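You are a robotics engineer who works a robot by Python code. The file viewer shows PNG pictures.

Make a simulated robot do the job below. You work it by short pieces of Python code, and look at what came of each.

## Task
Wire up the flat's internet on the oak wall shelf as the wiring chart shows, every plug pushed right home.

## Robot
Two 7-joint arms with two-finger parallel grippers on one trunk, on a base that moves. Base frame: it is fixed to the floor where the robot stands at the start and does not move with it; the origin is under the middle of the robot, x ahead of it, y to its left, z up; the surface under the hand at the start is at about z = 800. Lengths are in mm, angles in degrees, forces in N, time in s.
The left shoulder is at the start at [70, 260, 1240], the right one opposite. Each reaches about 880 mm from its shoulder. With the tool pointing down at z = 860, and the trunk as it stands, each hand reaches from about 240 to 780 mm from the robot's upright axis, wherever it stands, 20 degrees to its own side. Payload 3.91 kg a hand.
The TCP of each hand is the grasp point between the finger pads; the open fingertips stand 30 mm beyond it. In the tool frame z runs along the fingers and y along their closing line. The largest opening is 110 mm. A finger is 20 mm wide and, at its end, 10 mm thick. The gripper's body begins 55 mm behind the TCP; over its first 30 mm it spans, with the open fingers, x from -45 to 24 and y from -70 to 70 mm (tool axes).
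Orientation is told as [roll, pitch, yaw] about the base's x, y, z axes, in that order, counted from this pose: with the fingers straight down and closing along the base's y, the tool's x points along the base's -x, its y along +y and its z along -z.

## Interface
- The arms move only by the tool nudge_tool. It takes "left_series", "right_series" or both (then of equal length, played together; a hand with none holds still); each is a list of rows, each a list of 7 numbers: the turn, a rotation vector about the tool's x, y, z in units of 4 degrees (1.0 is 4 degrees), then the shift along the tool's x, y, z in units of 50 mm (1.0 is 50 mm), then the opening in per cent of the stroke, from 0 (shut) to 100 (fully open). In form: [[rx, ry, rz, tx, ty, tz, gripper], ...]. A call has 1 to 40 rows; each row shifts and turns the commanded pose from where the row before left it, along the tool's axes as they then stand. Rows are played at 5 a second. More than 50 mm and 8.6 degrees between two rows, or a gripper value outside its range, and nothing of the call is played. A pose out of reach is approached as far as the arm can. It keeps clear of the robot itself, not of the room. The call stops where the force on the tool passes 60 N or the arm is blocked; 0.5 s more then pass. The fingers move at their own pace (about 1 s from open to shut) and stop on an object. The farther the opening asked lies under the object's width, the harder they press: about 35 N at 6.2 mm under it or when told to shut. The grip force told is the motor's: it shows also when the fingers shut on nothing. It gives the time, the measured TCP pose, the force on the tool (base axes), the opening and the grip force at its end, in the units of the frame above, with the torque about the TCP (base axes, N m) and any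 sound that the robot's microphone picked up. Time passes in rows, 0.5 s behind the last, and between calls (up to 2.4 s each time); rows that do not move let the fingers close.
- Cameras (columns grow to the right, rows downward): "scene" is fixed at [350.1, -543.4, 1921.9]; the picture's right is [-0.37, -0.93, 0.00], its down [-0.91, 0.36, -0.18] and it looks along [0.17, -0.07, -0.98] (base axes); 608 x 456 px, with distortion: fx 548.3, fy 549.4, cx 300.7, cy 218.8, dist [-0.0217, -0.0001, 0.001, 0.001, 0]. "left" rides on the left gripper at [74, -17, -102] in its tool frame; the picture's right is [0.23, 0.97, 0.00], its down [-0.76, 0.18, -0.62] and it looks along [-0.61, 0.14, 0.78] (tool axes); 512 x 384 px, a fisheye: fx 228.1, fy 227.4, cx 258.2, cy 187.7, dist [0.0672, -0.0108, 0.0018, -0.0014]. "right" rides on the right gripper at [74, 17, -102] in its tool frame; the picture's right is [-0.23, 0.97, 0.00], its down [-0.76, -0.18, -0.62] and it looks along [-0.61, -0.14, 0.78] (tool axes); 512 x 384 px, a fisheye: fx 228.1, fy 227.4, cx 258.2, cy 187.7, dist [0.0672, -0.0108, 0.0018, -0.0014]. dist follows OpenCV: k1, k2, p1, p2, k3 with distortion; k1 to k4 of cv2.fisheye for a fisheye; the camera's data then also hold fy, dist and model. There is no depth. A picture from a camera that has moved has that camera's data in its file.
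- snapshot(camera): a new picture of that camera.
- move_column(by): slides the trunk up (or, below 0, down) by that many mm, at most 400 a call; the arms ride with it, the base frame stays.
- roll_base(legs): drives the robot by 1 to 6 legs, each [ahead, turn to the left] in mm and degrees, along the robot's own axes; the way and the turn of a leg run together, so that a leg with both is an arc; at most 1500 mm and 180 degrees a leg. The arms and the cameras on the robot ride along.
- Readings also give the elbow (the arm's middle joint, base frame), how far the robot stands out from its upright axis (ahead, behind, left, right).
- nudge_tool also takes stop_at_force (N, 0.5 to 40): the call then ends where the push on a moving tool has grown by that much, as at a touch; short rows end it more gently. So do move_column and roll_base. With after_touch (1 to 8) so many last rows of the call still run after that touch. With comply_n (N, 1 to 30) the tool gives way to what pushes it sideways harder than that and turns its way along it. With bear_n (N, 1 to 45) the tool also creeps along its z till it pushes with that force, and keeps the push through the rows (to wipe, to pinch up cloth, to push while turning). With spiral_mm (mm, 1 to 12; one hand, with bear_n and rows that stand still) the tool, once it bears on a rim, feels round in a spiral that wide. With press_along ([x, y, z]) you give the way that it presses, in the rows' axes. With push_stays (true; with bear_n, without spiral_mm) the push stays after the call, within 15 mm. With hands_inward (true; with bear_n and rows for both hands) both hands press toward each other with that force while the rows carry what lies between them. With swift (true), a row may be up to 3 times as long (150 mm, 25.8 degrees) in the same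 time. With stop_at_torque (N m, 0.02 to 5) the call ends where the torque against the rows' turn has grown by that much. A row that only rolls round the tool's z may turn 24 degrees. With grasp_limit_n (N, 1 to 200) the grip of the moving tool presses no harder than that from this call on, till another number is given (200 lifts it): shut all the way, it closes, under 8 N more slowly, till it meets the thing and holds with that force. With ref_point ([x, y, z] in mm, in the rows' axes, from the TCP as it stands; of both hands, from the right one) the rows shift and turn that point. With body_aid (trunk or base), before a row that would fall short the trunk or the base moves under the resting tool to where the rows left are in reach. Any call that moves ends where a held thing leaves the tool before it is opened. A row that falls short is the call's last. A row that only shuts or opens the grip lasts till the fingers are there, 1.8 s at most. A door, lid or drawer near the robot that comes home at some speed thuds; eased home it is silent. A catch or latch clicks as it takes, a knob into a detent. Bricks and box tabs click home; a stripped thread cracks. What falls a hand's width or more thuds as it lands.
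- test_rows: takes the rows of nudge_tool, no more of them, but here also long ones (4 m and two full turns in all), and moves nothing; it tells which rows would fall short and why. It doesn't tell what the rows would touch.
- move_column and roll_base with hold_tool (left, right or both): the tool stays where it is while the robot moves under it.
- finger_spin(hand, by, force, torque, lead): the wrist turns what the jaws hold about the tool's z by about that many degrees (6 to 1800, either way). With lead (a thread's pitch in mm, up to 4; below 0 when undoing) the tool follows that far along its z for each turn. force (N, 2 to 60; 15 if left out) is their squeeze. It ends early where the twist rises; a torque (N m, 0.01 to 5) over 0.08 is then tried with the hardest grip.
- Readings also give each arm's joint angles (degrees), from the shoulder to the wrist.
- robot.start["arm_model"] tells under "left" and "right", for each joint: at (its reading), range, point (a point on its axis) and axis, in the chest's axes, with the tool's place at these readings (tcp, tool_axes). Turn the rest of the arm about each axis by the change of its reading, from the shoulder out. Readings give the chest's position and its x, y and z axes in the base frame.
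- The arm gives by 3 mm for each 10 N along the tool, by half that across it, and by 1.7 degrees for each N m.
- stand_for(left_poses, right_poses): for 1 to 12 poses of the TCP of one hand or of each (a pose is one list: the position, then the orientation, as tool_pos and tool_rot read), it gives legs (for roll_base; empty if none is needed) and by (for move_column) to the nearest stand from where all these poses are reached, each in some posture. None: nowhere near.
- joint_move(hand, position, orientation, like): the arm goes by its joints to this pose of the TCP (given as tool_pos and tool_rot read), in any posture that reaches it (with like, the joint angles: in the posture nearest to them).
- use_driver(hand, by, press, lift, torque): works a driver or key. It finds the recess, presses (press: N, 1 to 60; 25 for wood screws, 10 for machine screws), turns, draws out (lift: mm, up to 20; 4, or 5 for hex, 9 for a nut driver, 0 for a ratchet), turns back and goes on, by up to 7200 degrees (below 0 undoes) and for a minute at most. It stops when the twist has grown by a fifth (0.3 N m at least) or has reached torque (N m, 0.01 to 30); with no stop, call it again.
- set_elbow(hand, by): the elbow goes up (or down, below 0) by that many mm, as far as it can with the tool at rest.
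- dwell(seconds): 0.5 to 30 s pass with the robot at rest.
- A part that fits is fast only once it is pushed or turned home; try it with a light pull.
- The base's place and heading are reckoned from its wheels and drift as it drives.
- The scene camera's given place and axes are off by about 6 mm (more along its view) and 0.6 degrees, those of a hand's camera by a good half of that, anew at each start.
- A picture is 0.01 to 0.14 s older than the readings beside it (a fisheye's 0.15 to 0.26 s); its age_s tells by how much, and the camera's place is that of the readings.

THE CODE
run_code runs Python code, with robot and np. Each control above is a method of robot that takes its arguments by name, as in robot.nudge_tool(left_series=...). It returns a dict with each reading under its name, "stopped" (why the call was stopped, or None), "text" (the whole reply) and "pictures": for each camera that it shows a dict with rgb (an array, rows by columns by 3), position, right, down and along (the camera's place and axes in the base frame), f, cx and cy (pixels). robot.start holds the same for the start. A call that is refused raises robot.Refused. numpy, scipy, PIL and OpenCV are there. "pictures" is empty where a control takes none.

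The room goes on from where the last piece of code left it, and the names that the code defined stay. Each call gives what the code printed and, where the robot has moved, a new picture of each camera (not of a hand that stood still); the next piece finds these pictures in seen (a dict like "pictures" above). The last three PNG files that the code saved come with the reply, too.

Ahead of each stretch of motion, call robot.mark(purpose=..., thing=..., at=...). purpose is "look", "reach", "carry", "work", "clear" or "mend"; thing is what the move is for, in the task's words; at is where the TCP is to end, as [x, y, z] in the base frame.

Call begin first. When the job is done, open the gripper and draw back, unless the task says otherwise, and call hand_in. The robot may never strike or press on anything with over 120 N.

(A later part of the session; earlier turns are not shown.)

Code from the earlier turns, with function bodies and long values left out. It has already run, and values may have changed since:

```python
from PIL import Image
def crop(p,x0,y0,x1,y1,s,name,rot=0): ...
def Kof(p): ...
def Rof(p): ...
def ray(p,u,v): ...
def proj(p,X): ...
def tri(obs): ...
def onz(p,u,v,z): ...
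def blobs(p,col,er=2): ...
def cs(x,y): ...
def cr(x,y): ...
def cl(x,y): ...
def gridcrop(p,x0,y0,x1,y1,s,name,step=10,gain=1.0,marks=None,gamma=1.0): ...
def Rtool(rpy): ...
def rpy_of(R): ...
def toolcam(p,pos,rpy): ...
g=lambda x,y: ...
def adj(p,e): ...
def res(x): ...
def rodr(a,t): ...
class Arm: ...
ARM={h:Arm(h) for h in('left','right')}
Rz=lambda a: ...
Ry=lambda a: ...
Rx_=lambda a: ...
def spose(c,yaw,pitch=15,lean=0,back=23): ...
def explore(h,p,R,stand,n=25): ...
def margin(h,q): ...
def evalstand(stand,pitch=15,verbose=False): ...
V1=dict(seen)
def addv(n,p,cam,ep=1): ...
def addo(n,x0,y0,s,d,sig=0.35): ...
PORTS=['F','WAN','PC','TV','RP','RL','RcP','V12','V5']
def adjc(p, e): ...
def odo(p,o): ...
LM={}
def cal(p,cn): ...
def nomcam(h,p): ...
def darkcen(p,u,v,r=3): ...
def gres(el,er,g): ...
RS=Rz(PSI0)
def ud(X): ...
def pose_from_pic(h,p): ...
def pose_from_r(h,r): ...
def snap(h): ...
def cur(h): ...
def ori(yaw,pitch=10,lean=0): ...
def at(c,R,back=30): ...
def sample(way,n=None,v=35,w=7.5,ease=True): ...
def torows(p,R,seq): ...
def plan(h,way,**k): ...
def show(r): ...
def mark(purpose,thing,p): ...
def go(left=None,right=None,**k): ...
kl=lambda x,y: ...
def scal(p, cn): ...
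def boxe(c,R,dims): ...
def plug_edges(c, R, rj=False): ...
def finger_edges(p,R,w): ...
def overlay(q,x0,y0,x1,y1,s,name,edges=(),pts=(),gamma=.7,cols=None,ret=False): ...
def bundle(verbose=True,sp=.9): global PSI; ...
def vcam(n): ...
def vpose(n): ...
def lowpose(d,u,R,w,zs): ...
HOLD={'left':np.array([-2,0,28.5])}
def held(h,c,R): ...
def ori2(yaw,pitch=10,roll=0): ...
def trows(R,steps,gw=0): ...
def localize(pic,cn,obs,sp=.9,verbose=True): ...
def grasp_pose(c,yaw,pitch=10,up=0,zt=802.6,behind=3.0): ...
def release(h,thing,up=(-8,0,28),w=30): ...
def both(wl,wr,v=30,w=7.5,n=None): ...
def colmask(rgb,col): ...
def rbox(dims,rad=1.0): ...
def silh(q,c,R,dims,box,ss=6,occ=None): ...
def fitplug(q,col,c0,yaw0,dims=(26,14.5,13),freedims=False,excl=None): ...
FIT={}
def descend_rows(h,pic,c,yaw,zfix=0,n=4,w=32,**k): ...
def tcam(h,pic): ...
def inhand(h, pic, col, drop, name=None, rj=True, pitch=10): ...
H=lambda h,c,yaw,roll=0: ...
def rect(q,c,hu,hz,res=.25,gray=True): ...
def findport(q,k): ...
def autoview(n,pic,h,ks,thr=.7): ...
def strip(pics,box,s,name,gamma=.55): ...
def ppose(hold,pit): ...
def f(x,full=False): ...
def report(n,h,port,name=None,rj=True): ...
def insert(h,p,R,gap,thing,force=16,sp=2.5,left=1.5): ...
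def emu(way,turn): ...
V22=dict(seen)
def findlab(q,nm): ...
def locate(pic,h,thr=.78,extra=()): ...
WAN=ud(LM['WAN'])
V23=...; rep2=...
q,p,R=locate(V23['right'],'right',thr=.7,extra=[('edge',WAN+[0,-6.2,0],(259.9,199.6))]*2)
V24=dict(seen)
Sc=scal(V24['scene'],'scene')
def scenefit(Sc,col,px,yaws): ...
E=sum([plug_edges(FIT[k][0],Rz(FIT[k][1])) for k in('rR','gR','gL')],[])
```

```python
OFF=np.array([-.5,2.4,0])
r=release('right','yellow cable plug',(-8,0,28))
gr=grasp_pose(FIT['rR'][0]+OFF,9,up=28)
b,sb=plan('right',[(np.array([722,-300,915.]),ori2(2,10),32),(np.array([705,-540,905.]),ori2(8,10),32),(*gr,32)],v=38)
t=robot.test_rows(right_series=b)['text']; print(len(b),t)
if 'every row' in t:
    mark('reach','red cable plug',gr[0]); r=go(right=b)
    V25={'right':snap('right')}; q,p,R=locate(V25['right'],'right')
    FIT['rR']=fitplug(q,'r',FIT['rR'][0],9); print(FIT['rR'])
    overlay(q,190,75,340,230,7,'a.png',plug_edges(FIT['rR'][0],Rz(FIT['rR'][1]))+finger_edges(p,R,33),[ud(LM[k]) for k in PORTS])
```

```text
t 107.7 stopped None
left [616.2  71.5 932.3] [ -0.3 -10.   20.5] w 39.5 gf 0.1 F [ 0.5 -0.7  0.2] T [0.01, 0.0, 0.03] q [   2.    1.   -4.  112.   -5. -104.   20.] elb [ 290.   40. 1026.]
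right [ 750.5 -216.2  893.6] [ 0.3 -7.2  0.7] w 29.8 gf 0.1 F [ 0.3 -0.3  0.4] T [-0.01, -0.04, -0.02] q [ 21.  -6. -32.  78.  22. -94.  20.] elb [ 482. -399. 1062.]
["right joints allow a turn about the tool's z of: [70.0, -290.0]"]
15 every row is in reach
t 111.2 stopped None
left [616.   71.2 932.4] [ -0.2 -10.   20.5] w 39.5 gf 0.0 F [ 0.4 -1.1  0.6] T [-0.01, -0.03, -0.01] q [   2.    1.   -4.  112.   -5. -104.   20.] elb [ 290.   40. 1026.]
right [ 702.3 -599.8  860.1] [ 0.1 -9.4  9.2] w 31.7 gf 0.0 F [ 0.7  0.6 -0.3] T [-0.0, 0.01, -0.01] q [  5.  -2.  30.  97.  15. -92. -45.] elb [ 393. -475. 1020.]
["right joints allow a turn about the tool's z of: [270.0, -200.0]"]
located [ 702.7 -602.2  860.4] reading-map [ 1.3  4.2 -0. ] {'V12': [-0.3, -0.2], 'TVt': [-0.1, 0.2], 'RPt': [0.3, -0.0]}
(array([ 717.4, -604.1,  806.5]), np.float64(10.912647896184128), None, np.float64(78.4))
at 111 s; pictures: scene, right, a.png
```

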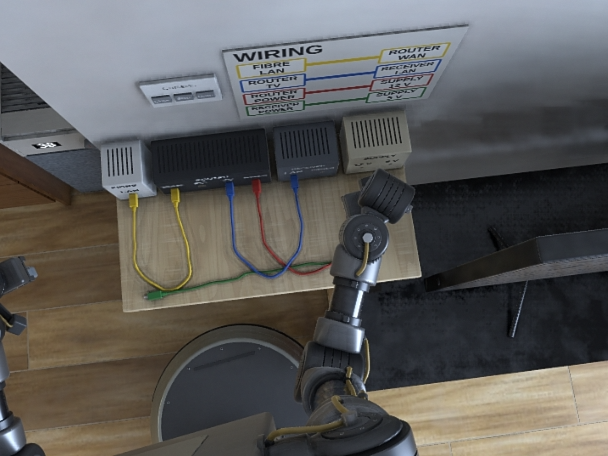

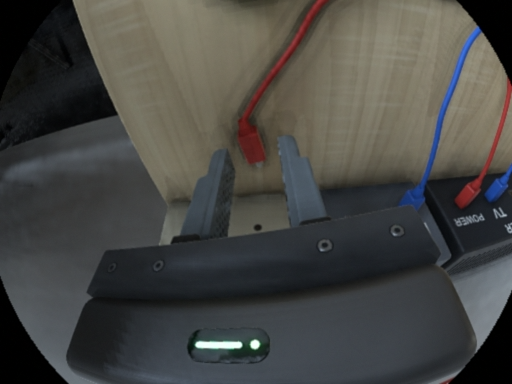

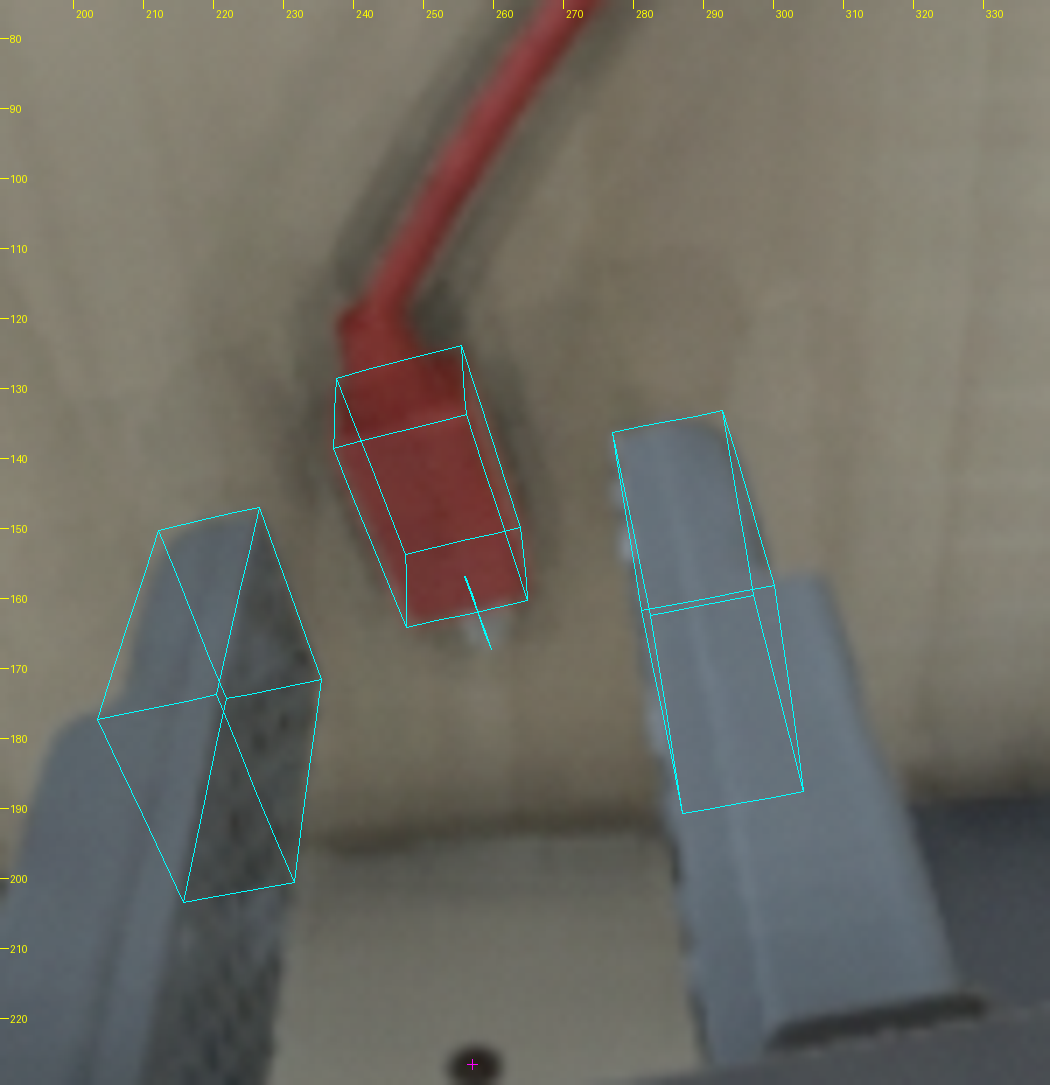

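```python
def descend2(p,R,c,yaw,w=30,n=4,**k):
    g_=grasp_pose(c,yaw,**k); m=grasp_pose(c,yaw,up=12,**k)
    return torows(p,R,sample([(p,R,w),(*m,w),(*g_,w)],n=n)+[(*g_,0)]),g_
rows,g_=descend2(p,R,FIT['rR'][0],10.5)
mark('reach','red cable plug',g_[0]+OFF); r=go(right=rows)
V26={'right':snap('right')}; z=(pose_from_r('right',r)[0][2]+pose_from_pic('right',V26['right'])[0][2]+832.1)/3
HOLD['right']=inhand('right',V26['right'],'r',z-806.5,'a.png',rj=False)
V12p=ud(LM['V12'])
if 12<r['right_gripper_width']<16:
    seq=sample([(*g_,0),H('right',(722,-604.5,826),6),H('right',(733,-606,837),1),H('right',V12p-[22.5+11,0,-.6],0)],n=6)
    mark('carry','red cable plug',seq[-1][0]+OFF); r=go(right=torows(*g_,seq))
    V27={'right':snap('right')}; q,p,R=locate(V27['right'],'right'); gap=rep2(q,p,R,'right','V12','b.png',rj=False)
Image.fromarray(V1['right']['rgb'][180:265,80:245]).resize((165*7,85*7),Image.BICUBIC).rotate(180).save('c.png')
```

```text
t 113.1 stopped None
left [616.2  71.4 932.4] [ -0.2 -10.   20.5] w 39.5 gf 0.0 F [-0.9 -0.1 -0.9] T [-0.02, 0.02, -0.01] q [   2.    1.   -4.  112.   -5. -104.   20.] elb [ 290.   40. 1026.]
right [ 711.8 -603.2  832.2] [ -0.1 -10.1  10.5] w 13.4 gf 35.4 F [ 0.2 -0.3  0.3] T [-0.01, -0.01, 0.0] q [  7.  -3.  34.  91.  13. -86. -48.] elb [ 404. -468. 1027.]
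["right joints allow a turn about the tool's z of: [350.0, -260.0]"]
right front edge 20.5 ahead of TCP; hold [-2.7  0.  26.7]
t 114.7 stopped None
left [616.2  71.3 932.3] [ -0.2 -10.   20.5] w 39.5 gf 0.1 F [ 0.3 -0.6 -1.2] T [0.02, -0.02, 0.02] q [   2.    1.   -4.  112.   -5. -104.   20.] elb [ 290.   40. 1026.]
right [ 742.5 -602.1  865.2] [ -0.2 -10.1   0.3] w 13.4 gf 34.9 F [-0.2 -0.1 -0.6] T [0.02, -0.03, 0.01] q [  9.   2.  25.  91.  20. -90. -36.] elb [ 422. -489. 1030.]
["right joints allow a turn about the tool's z of: [270.0, -230.0]"]
located [ 738.5 -606.9  865.4] reading-map [ 3.2  2.7 -1. ] {'RcP': [-0.3, 0.1], 'V5': [-0.3, -0.2], 'RLt': [0.1, 0.1], 'RcPt': [0.4, -0.1]}
tip [ 768.4 -606.9  839.7] port [ 782.4 -605.9  838.9] gap [14.   0.9 -0.8] plug rpy [-0.1 -0.1  0.2]
at 115 s; pictures: scene, right, a.png, b.png, c.png
```

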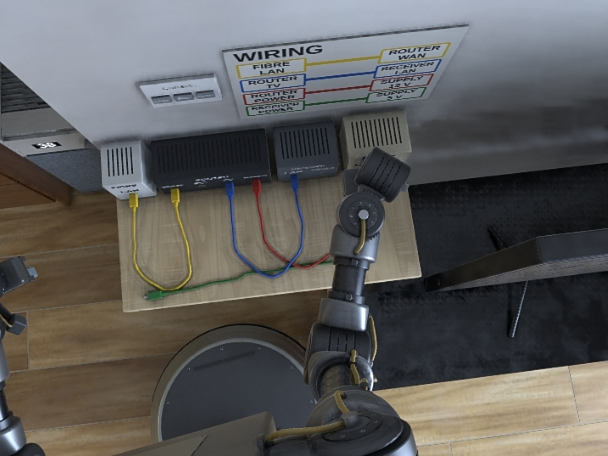

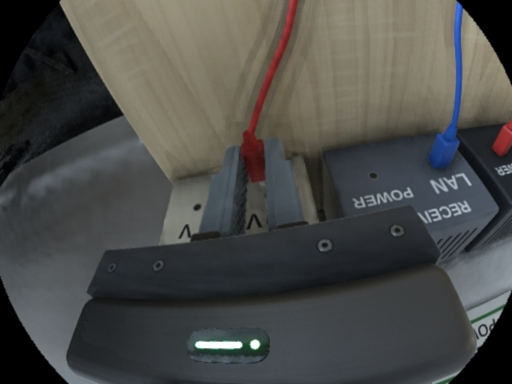

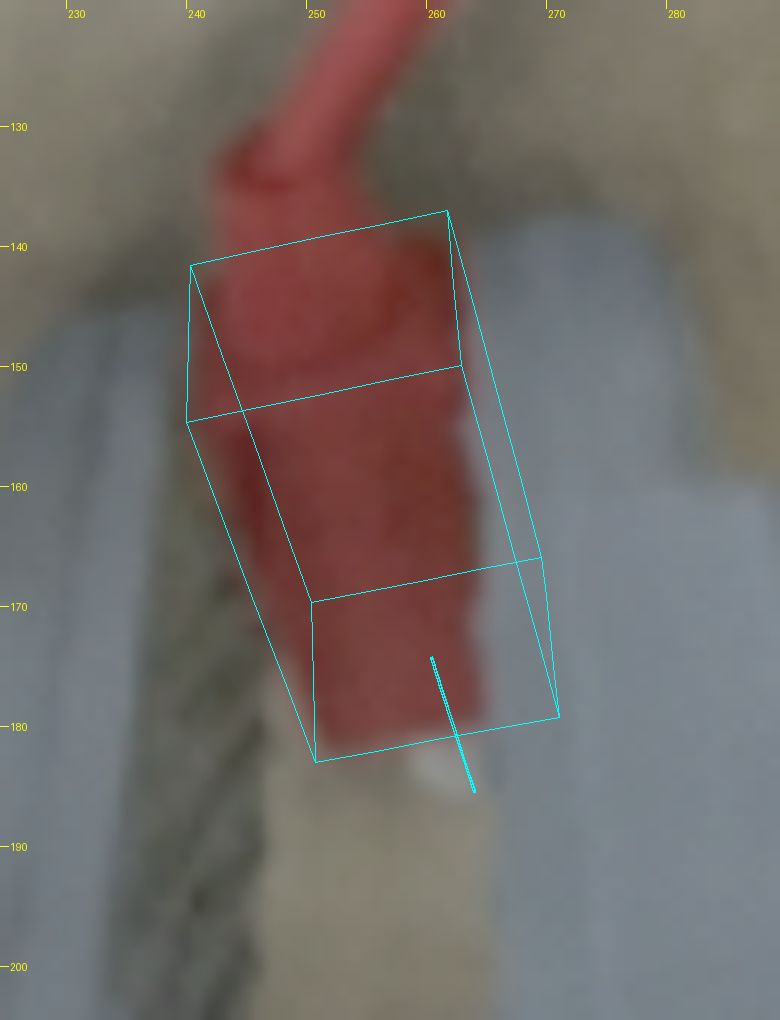

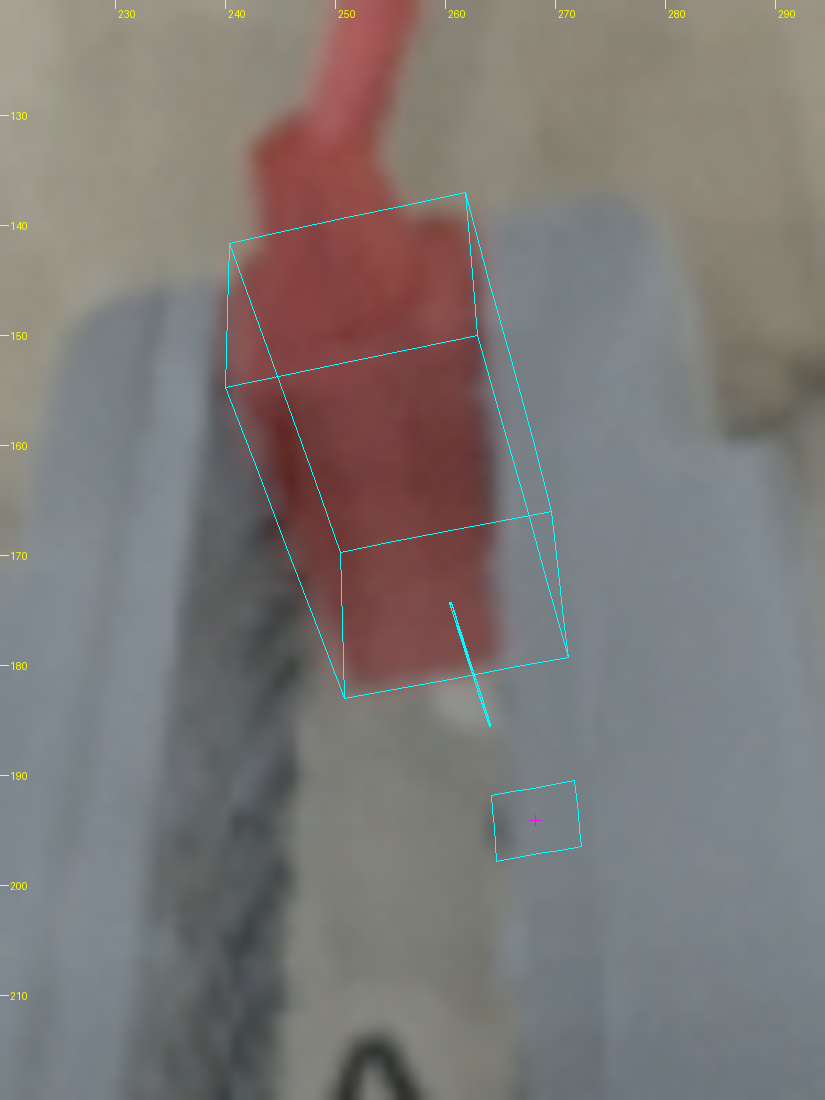

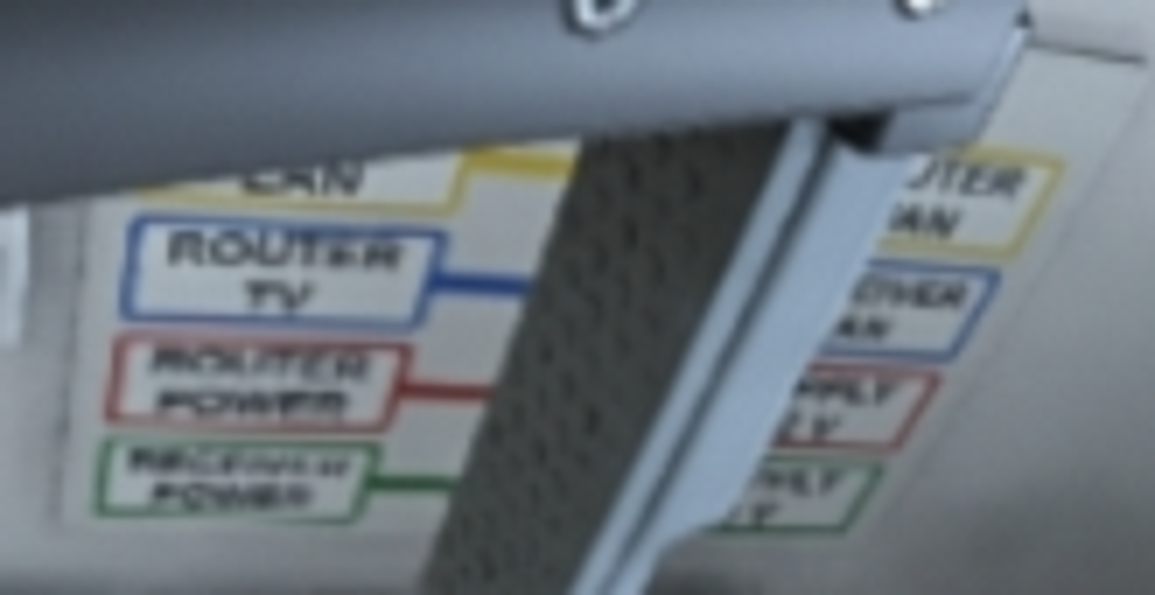

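```python
Image.fromarray(V22['right']['rgb'][295:384,30:100]).resize((70*9,89*9),Image.BICUBIC).rotate(180).save('c.png')
```

```text
at 115 s; pictures: c.png
```

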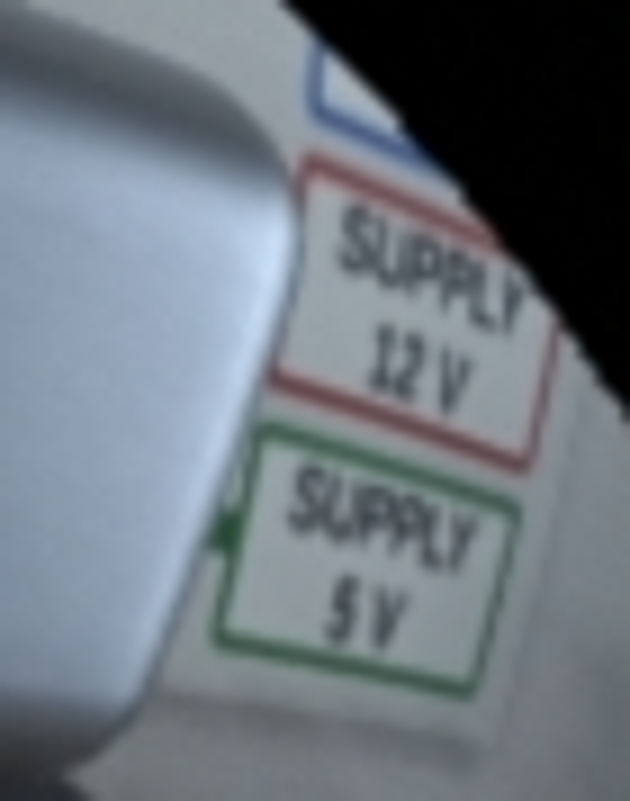

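```python
r=insert('right',p,R,np.array([11.5,1.4,.2]),'red cable plug',force=18,sp=2.5)
```

```text
approach None [ 750.4 -603.   864.2]
t 119.9 stopped stopped in row 3 (right hand): it sank and bears again, or is held from two sides; the commanded pose is now the measured one
left [615.9  72.5 932.7] [ -0.3 -10.   20.5] w 39.5 gf 0.1 F [-0.1 -0.4 -0.9] T [0.01, -0.02, 0.0] q [   2.    1.   -4.  112.   -5. -104.   20.] elb [ 290.   40. 1026.]
right [ 762.4 -603.1  866.9] [ 0.5 -6.5  0.2] w 13.4 gf 35.0 F [-3.7 -1.   1.5] T [-0.02, 0.0, 0.01] q [ 13.   4.  23.  85.  20. -93. -34.] elb [ 451. -507. 1036.]
["right joints allow a turn about the tool's z of: [270.0, -230.0]", 'the right tool went since the first touch: [7.2, -2.5, 1.5]', 'heard: snap', 'stopped in row 3 (right hand): it sank and bears again, or is held from two sides; the commanded pose is now the measured one']
[ 762.7 -602.3  867.7] body front [ 781.4 -602.   841.5]
at 120 s; pictures: scene, right
```

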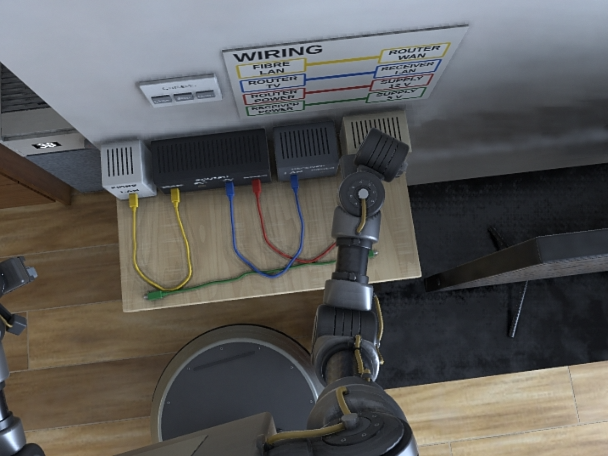

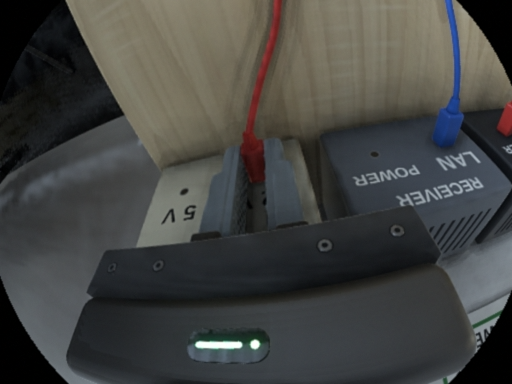

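```python
OFF=np.array([1.,3.,0])
r=release('right','red cable plug',(-8,0,28))
gr=grasp_pose(FIT['gR'][0]+OFF,-86,up=28)
b,sb=plan('right',[(np.array([690,-595,905.]),ori2(-30,10),32),(gr[0]+[10,3,22],ori2(-75,10),32),(*gr,32)],v=34)
t=robot.test_rows(right_series=b)['text']; print(len(b),t)
if 'every row' in t:
    mark('reach','green cable plug',gr[0]); r=go(right=b)
    V28={'right':snap('right')}; q,p,R=locate(V28['right'],'right')
    FIT['gR']=fitplug(q,'g',FIT['gR'][0],-86); print(FIT['gR'])
    overlay(q,190,75,340,230,7,'a.png',plug_edges(FIT['gR'][0],Rz(FIT['gR'][1]))+finger_edges(p,R,33),[ud(LM[k]) for k in PORTS])
```

```text
t 122.0 stopped None
left [616.5  72.2 932.5] [ -0.2 -10.   20.5] w 39.5 gf 0.0 F [-0.4  1.1  0.6] T [-0.0, -0.02, 0.0] q [   2.    1.   -4.  112.   -5. -104.   20.] elb [ 290.   40. 1026.]
right [ 755.6 -601.8  893.7] [ 0.5 -6.6  0.3] w 29.7 gf 0.1 F [-0.6 -0.3  0.4] T [0.01, -0.01, -0.02] q [ 12.   6.  21.  91.  20. -98. -33.] elb [ 444. -517. 1039.]
["right joints allow a turn about the tool's z of: [250.0, -210.0]"]
16 every row is in reach
t 125.5 stopped None
left [616.5  72.2 932.5] [ -0.2 -10.   20.5] w 39.5 gf 0.1 F [ 0.4 -0.5 -0.5] T [-0.0, 0.01, 0.0] q [   2.    1.   -4.  112.   -5. -104.   20.] elb [ 290.   40. 1026.]
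right [ 607.1 -576.5  859.3] [ -0.5  -9.6 -86. ] w 31.8 gf 0.0 F [-0.8  0.8 -0.6] T [-0.0, 0.01, 0.02] q [ -10.   20.  -11.  108.   48. -101.   62.] elb [ 319. -609. 1042.]
["right joints allow a turn about the tool's z of: [120.0, -290.0]"]
located [ 604.5 -580.   860.3] reading-map [ 0.8  1.8 -0.2] {'V5': [-0.4, 0.2], 'V12t': [0.2, -0.3], 'V5t': [0.2, 0.1]}
(array([ 605.7, -595.5,  806.5]), np.float64(-86.45736690427705), None, np.float64(67.5))
at 126 s; pictures: scene, right, a.png
```

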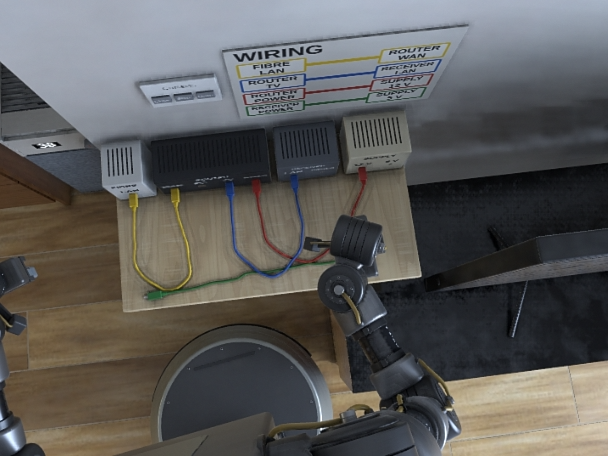

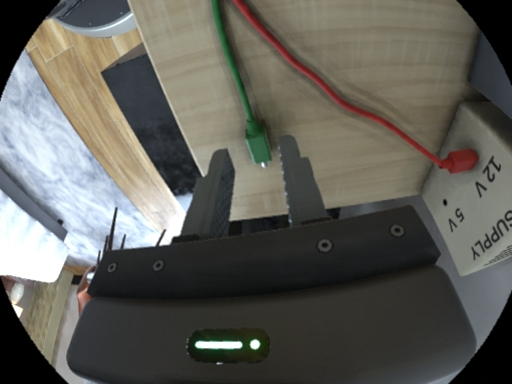

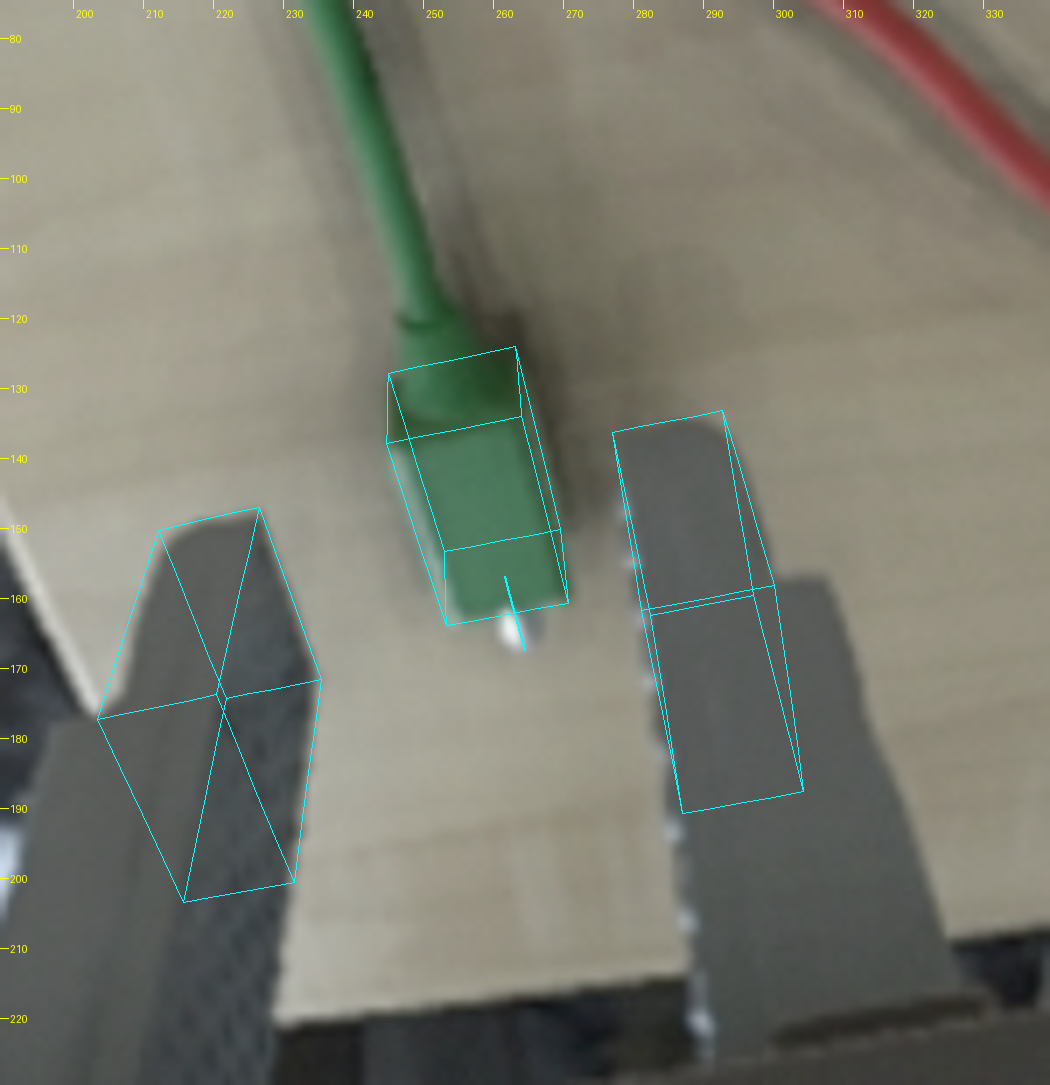

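```python
rows,g_=descend2(p,R,FIT['gR'][0],-86.4,zt=802.9)
mark('reach','green cable plug',g_[0]+OFF); r=go(right=rows)
V29={'right':snap('right')}; z=(pose_from_r('right',r)[0][2]+pose_from_pic('right',V29['right'])[0][2]+832.3)/3
HOLD['right']=inhand('right',V29['right'],'g',z-806.5,'a.png',rj=False)
way=[(*g_,0),H('right',(590,-596,826),-85),H('right',(545,-601,850),-80),H('right',(530,-612,885),-70)]
seq=sample(way,v=22); rows=torows(*g_,seq)
V5p=ud(LM['V5']); rest=[H('right',(580,-645,925),-50),H('right',(670,-668,900),-18),H('right',(725,-668,850),-2),H('right',V5p-[22.5+11,0,-.6],0)]
t=robot.test_rows(right_series=torows(*g_,sample(way+rest,n=30)))['text']; print(t)
if 12<r['right_gripper_width']<16 and 'every row' in t:
    mark('carry','green cable plug',seq[-1][0]+OFF); r=go(right=rows); last=seq[-1]
```

```text
t 127.4 stopped None
left [616.5  72.2 932.5] [ -0.2 -10.   20.5] w 39.5 gf 0.0 F [-1.3 -0.5  0.3] T [-0.01, -0.0, -0.02] q [   2.    1.   -4.  112.   -5. -104.   20.] elb [ 290.   40. 1026.]
right [ 605.8 -584.2  831.5] [ -0.2 -10.2 -86.5] w 13.9 gf 35.2 F [-0.3 -0.3  0.8] T [0.02, -0.03, -0.01] q [-10.  15.  -6. 102.  48. -95.  56.] elb [ 317. -582. 1032.]
["right joints allow a turn about the tool's z of: [130.0, -310.0]"]
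right front edge 20.8 ahead of TCP; hold [-3.1  0.  26.4]
right hand would fall short: row 16, 17, 18, 19, 20, 21, 22, 23, 24, 25, 26, 27, 28, 29 (row 16: the arm would meet the robot's body; short by 3.0 mm and 1.0 degrees; another posture of the arm reaches the last pose; with body_aid the robot looks for a place from which the rows are in reach)
at 127 s; pictures: scene, right, a.png
```

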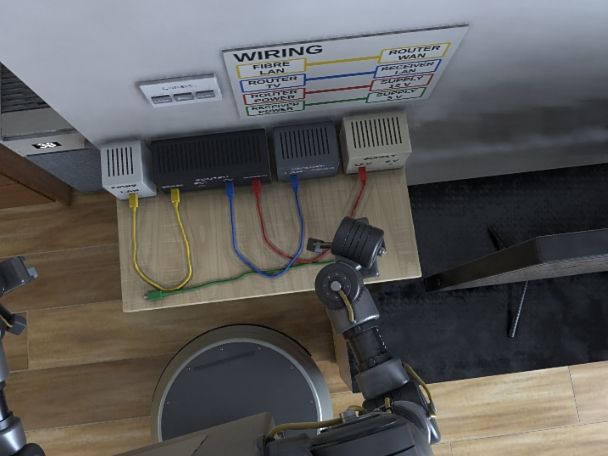

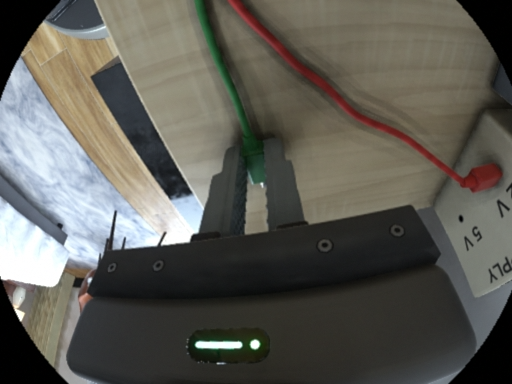

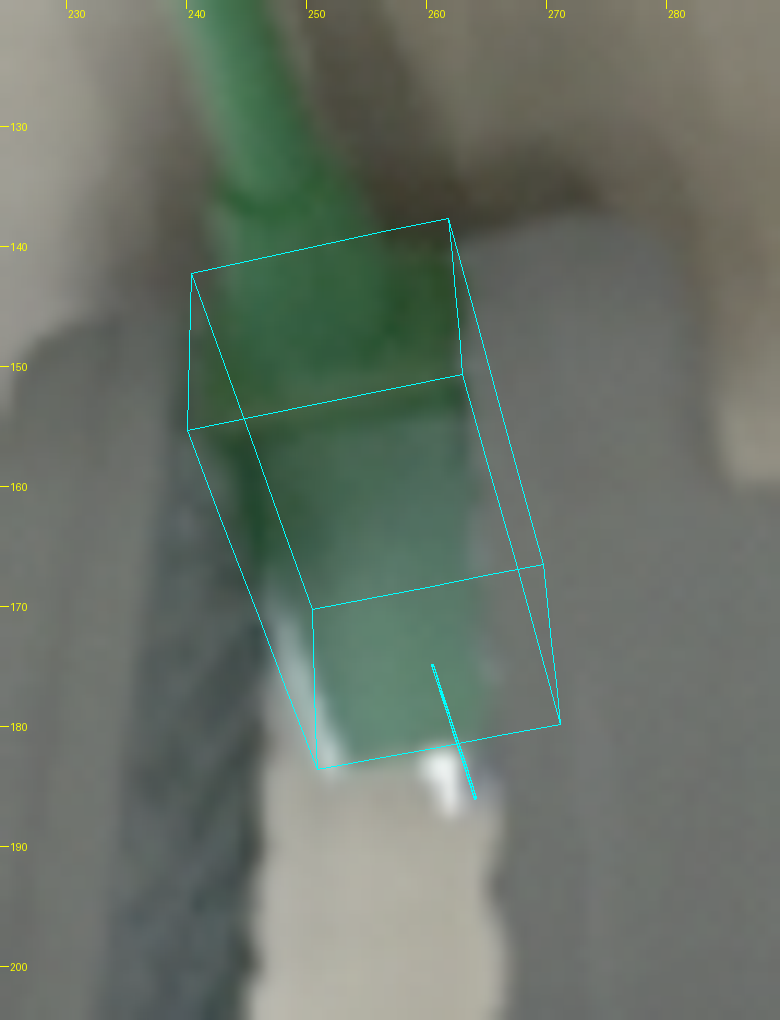

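```python
HOLD['right']=HOLD['right']+[-.5,0,0]
Hp=lambda c,yaw,pit:(*held('right',c,ori2(yaw,pit,0)),0)
end=[H('right',(725,-668,848),-2),H('right',V5p-[22.5+11,0,-.6],0)]
c={'A':[Hp((590,-596,826),-85,10),Hp((545,-601,848),-78,10),Hp((530,-612,872),-62,14),Hp((580,-640,900),-40,20),Hp((670,-668,885),-14,16)],
   'B':[Hp((590,-596,826),-85,10),Hp((545,-601,848),-80,10),Hp((532,-612,868),-70,10),Hp((590,-640,885),-55,10),Hp((670,-668,880),-22,10)],
   'C':[Hp((590,-596,826),-84,10),Hp((548,-601,848),-70,12),Hp((532,-612,878),-50,20),Hp((585,-640,915),-30,25),Hp((670,-668,895),-10,18)]}
for k,w_ in c.items(): print(k,robot.test_rows(right_series=torows(*g_,sample([(*g_,0)]+w_+end,n=30)))['text'][:160])
```

```text
A every row is in reach
B every row is in reach
C every row is in reach
at 127 s; pictures: scene
```

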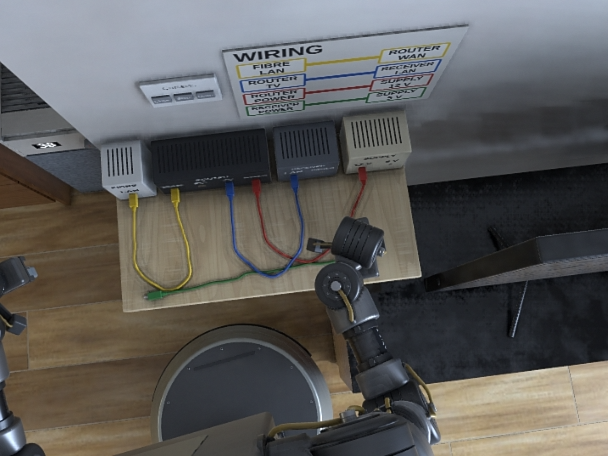

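```python
seq=sample([(*g_,0)]+c['C'][:3],v=22); mark('carry','green cable plug',seq[-1][0]+OFF); r=go(right=torows(*g_,seq)); last=seq[-1]
gridcrop(robot.snapshot(camera='scene')['pictures']['scene'],115,210,400,330,4.5,'a.png',10,gamma=.8)
```

```text
t 129.8 stopped None
left [616.1  72.8 930.9] [ -0.2 -10.   20.5] w 39.5 gf 0.1 F [-0.3  0.1 -0.3] T [0.01, 0.02, 0.01] q [   2.    1.   -4.  112.   -5. -104.   20.] elb [ 291.   44. 1021.]
right [ 523.1 -597.7  901.5] [  0.1 -20.  -49.9] w 13.9 gf 34.8 F [ 0.1 -0.4 -0.4] T [0.04, 0.01, -0.03] q [-30.  37. -21. 129.  38. -87.  59.] elb [ 239. -721. 1117.]
["right joints allow a turn about the tool's z of: [120.0, -240.0]"]
at 130 s; pictures: scene, right, a.png
```

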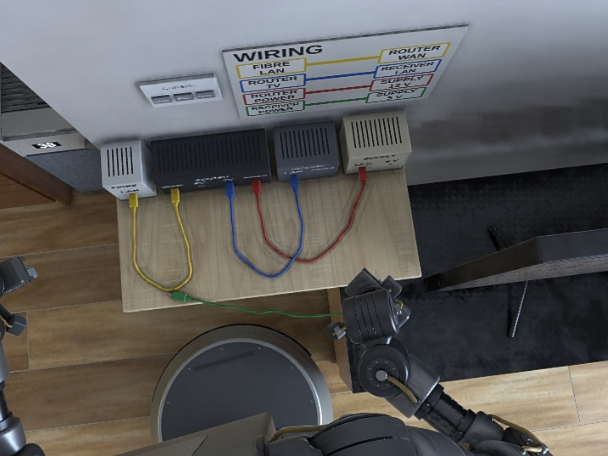

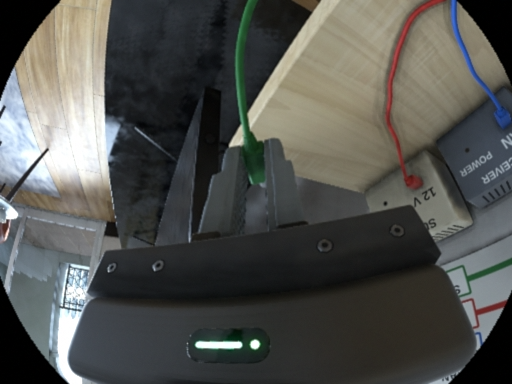

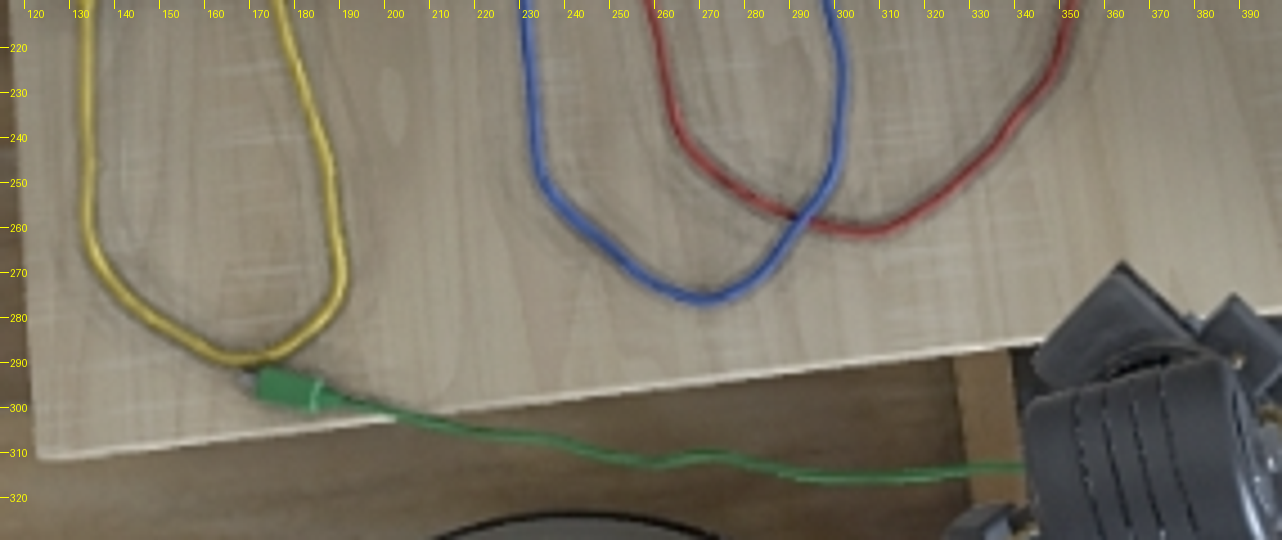

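```python
chest=np.array(r['chest position']); CA=np.array(r['chest axes']).T
def simelbow(seq,q0,k0=0):
    q=np.array(q0,float); out=[]
    for p_,R_s,_ in seq:
        q,ok,Pj=ARM['right'].ik(CA.T@(RS@(p_+OFF)-chest),CA.T@RS@R_s,q,it=20,k0=k0); e=ud(CA@Pj[3]+chest); w_=ud(CA@Pj[4]+chest); out.append((ok,e.round(),w_.round(),q.round()))
    return out
way=[last,Hp((610,-606,905),-35,22),Hp((685,-640,898),-12,16)]+end
seq=sample(way,v=26)
for o in simelbow(seq,r['right_joint angles'])[::2]: print(*o)
print(robot.test_rows(right_series=torows(last[0],last[1],seq))['text'])
qr=scal(seen['right'],'right')
```

```text
True [ 244. -718. 1115.] [ 412. -561. 1071.] [-29.  37. -20. 129.  38. -88.  57.]
True [ 258. -705. 1101.] [ 437. -556. 1078.] [-25.  35. -17. 129.  39. -90.  47.]
True [ 269. -646. 1062.] [ 477. -539. 1076.] [-20.  24.  -8. 126.  43. -91.  18.]
True [ 313. -547. 1025.] [ 541. -541. 1077.] [ -9.   8.  11. 118.  46. -94. -24.]
True [ 371. -524. 1023.] [ 594. -570. 1077.] [  0.   6.  22. 109.  43. -98. -44.]
True [ 417. -513. 1030.] [ 636. -594. 1055.] [  8.   5.  29.  95.  40. -95. -56.]
True [ 448. -506. 1038.] [ 664. -597. 1046.] [ 13.   4.  32.  86.  37. -91. -59.]
every row is in reach
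at 130 s; pictures: scene
```

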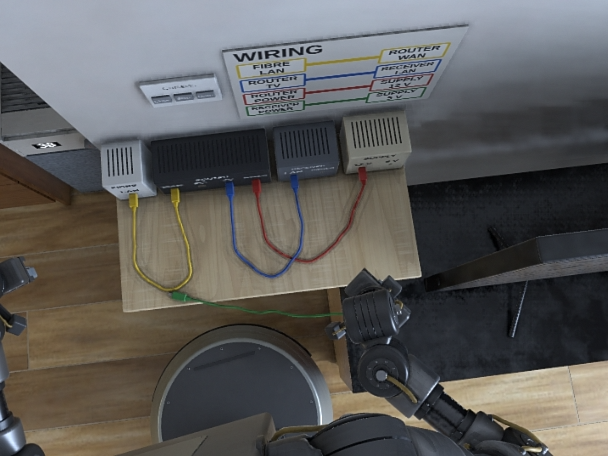

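```python
n1=8; rows=torows(last[0],last[1],seq); print(len(rows),seq[n1-1][0])
mark('carry','green cable plug',seq[-1][0]+OFF); r=go(right=rows[:n1])
if ud(r['right_elbow'])[1]>-670 and not r['stopped']:
    r=go(right=rows[n1:])
    V30={'right':snap('right')}; q,p,R=locate(V30['right'],'right'); gap=rep2(q,p,R,'right','V5','b.png',rj=False)
    strip([V29['right'],V30['right']],(228,105,283,200),9,'a.png')
```

```text
14 [ 666.  -632.1  923.8]
t 132.7 stopped None
left [615.6  73.2 931. ] [ -0.2 -10.   20.5] w 39.5 gf 0.2 F [-0.1  0.8 -0.1] T [0.01, -0.03, -0.01] q [   2.    1.   -4.  112.   -5. -104.   20.] elb [ 291.   43. 1023.]
right [ 668.4 -629.2  921.6] [  0.  -17.1 -14.6] w 13.9 gf 34.8 F [ 1.  -0.3  0.8] T [0.0, 0.0, 0.0] q [ -4.   4.  20. 113.  42. -96. -36.] elb [ 344. -522. 1021.]
["right joints allow a turn about the tool's z of: [220.0, -180.0]"]
t 135.0 stopped None
left [615.8  73.2 931. ] [ -0.2 -10.   20.5] w 39.5 gf 0.1 F [ 0.1 -0.2  0.5] T [0.01, -0.04, -0.02] q [   2.    1.   -4.  112.   -5. -104.   20.] elb [ 291.   43. 1023.]
right [ 740.3 -663.3  864.2] [ -0.  -10.5  -0.1] w 13.9 gf 34.8 F [ 0.3 -0.2 -0.2] T [0.01, 0.0, -0.01] q [ 13.   3.  33.  86.  32. -89. -56.] elb [ 449. -503. 1038.]
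["right joints allow a turn about the tool's z of: [350.0, -260.0]"]
located [ 740.2 -665.9  864.9] reading-map [0.4 3.6 0.5] {'RcP': [-0.7, -0.0], 'RLt': [0.2, 0.2], 'RcPt': [0.1, -0.1], 'V12t': [0.2, -0.0]}
tip [ 771.  -666.1  839.7] port [ 782.4 -665.9  839. ] gap [11.4  0.1 -0.7] plug rpy [-0.1 -0.5 -0.2]
at 135 s; pictures: scene, right, b.png, a.png
```

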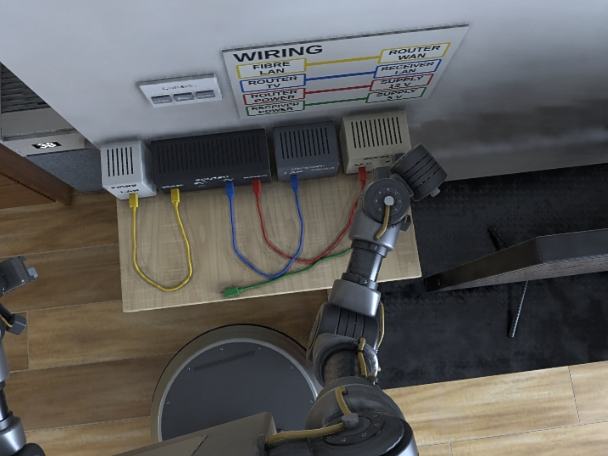

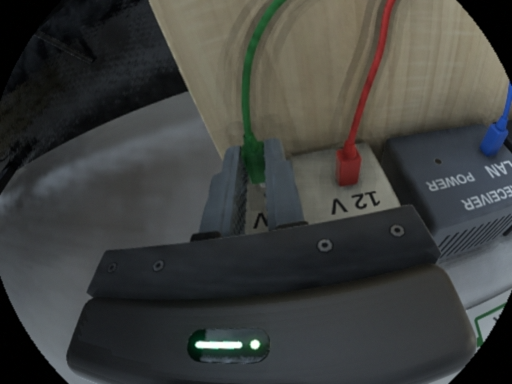

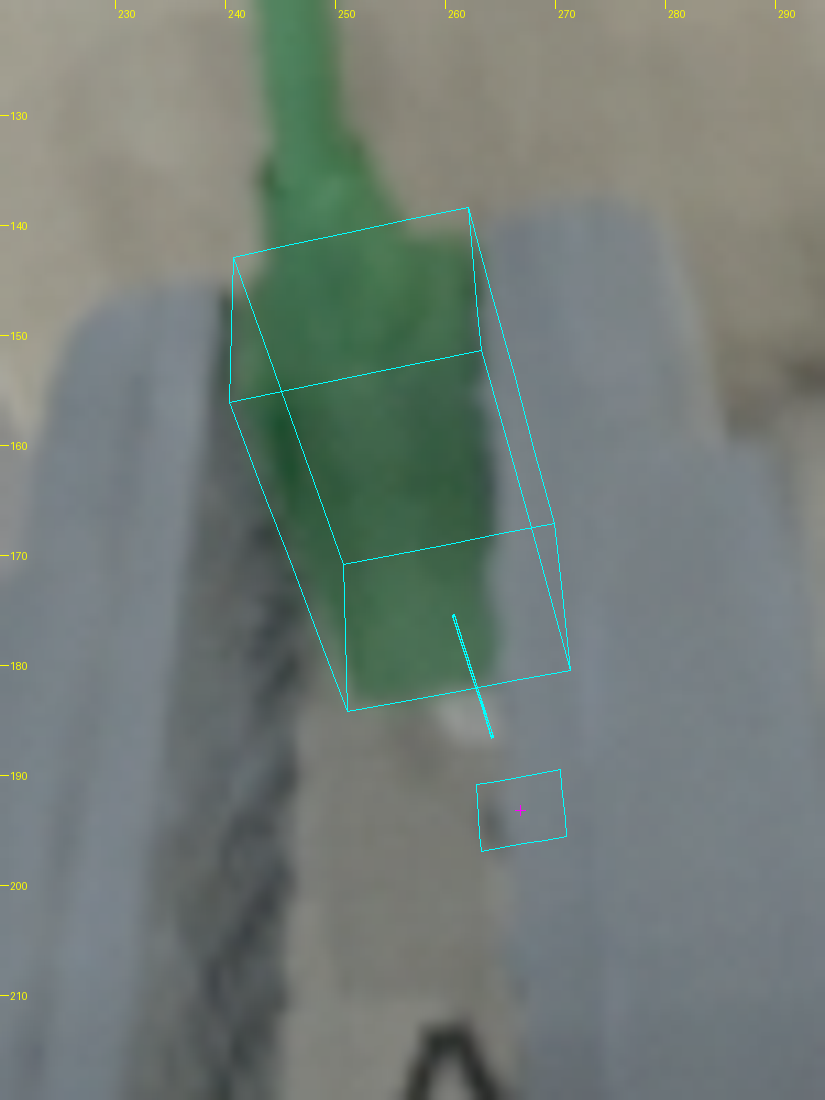

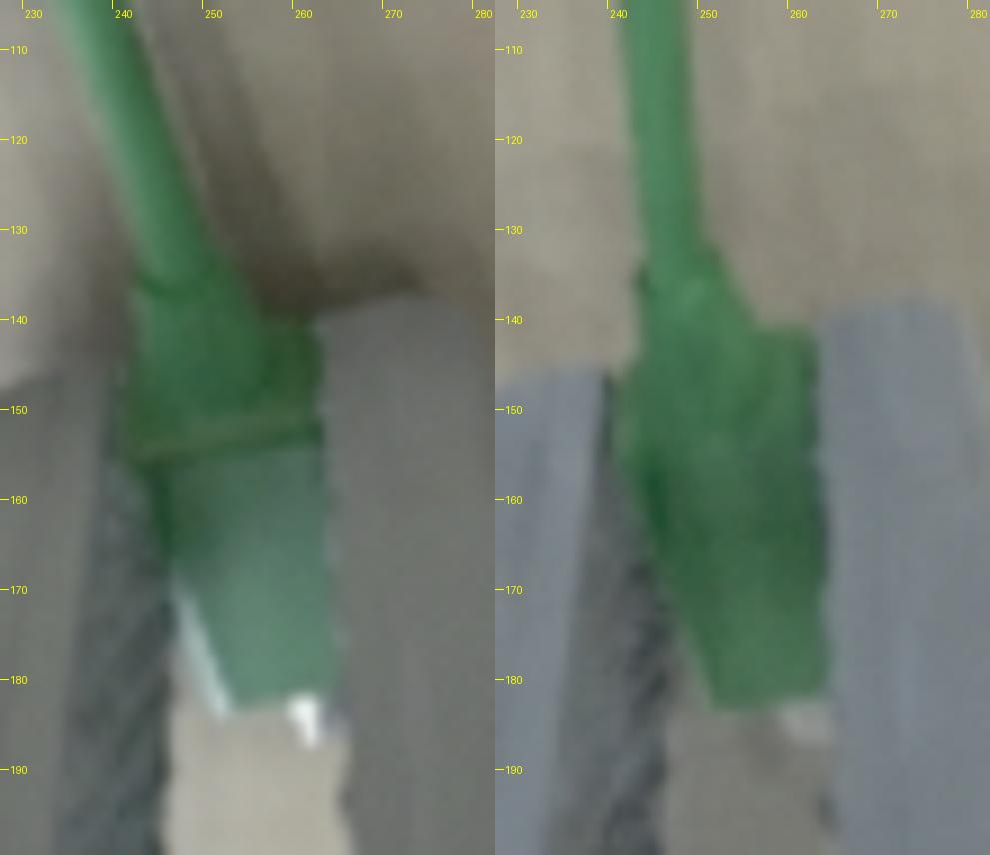

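```python
r=insert('right',p,R,np.array([10.5,.5,.3]),'green cable plug',force=18,sp=2.5)
V31=dict(seen); Sc=scal(V31['scene'],'scene'); FIT['gL']=scenefit(Sc,'g',(234,291),(95,105,115)); print(FIT['gL'])
overlay(Sc,190,220,360,320,7.5,'a.png',plug_edges(FIT['gL'][0],Rz(FIT['gL'][1])),[],gamma=.8)
```

```text
approach None [ 751.9 -664.   865.3]
t 140.1 stopped stopped in row 3 (right hand): it sank and bears again, or is held from two sides; the commanded pose is now the measured one
left [615.7  71.9 931.2] [ -0.3 -10.   20.5] w 39.5 gf 0.0 F [-0.5 -0.5  0.7] T [-0.0, 0.04, -0.02] q [   2.    1.   -4.  112.   -5. -104.   20.] elb [ 290.   43. 1021.]
right [ 762.5 -662.6  866.6] [ 0.4 -7.3  0.2] w 13.9 gf 35.1 F [-4.5 -0.7  1.8] T [0.0, 0.02, 0.05] q [ 17.   7.  29.  80.  32. -91. -53.] elb [ 475. -522. 1048.]
["right joints allow a turn about the tool's z of: [350.0, -260.0]", 'the right tool went since the first touch: [7.1, -2.3, 1.5]', 'heard: snap', 'stopped in row 3 (right hand): it sank and bears again, or is held from two sides; the commanded pose is now the measured one']
[ 762.2 -662.5  867.1] body front [ 782.1 -662.3  841.4]
(array([ 559.5, -308.4,  806.5]), np.float64(97.55744923806276), None, np.float64(16.9))
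at 140 s; pictures: scene, right, a.png
```

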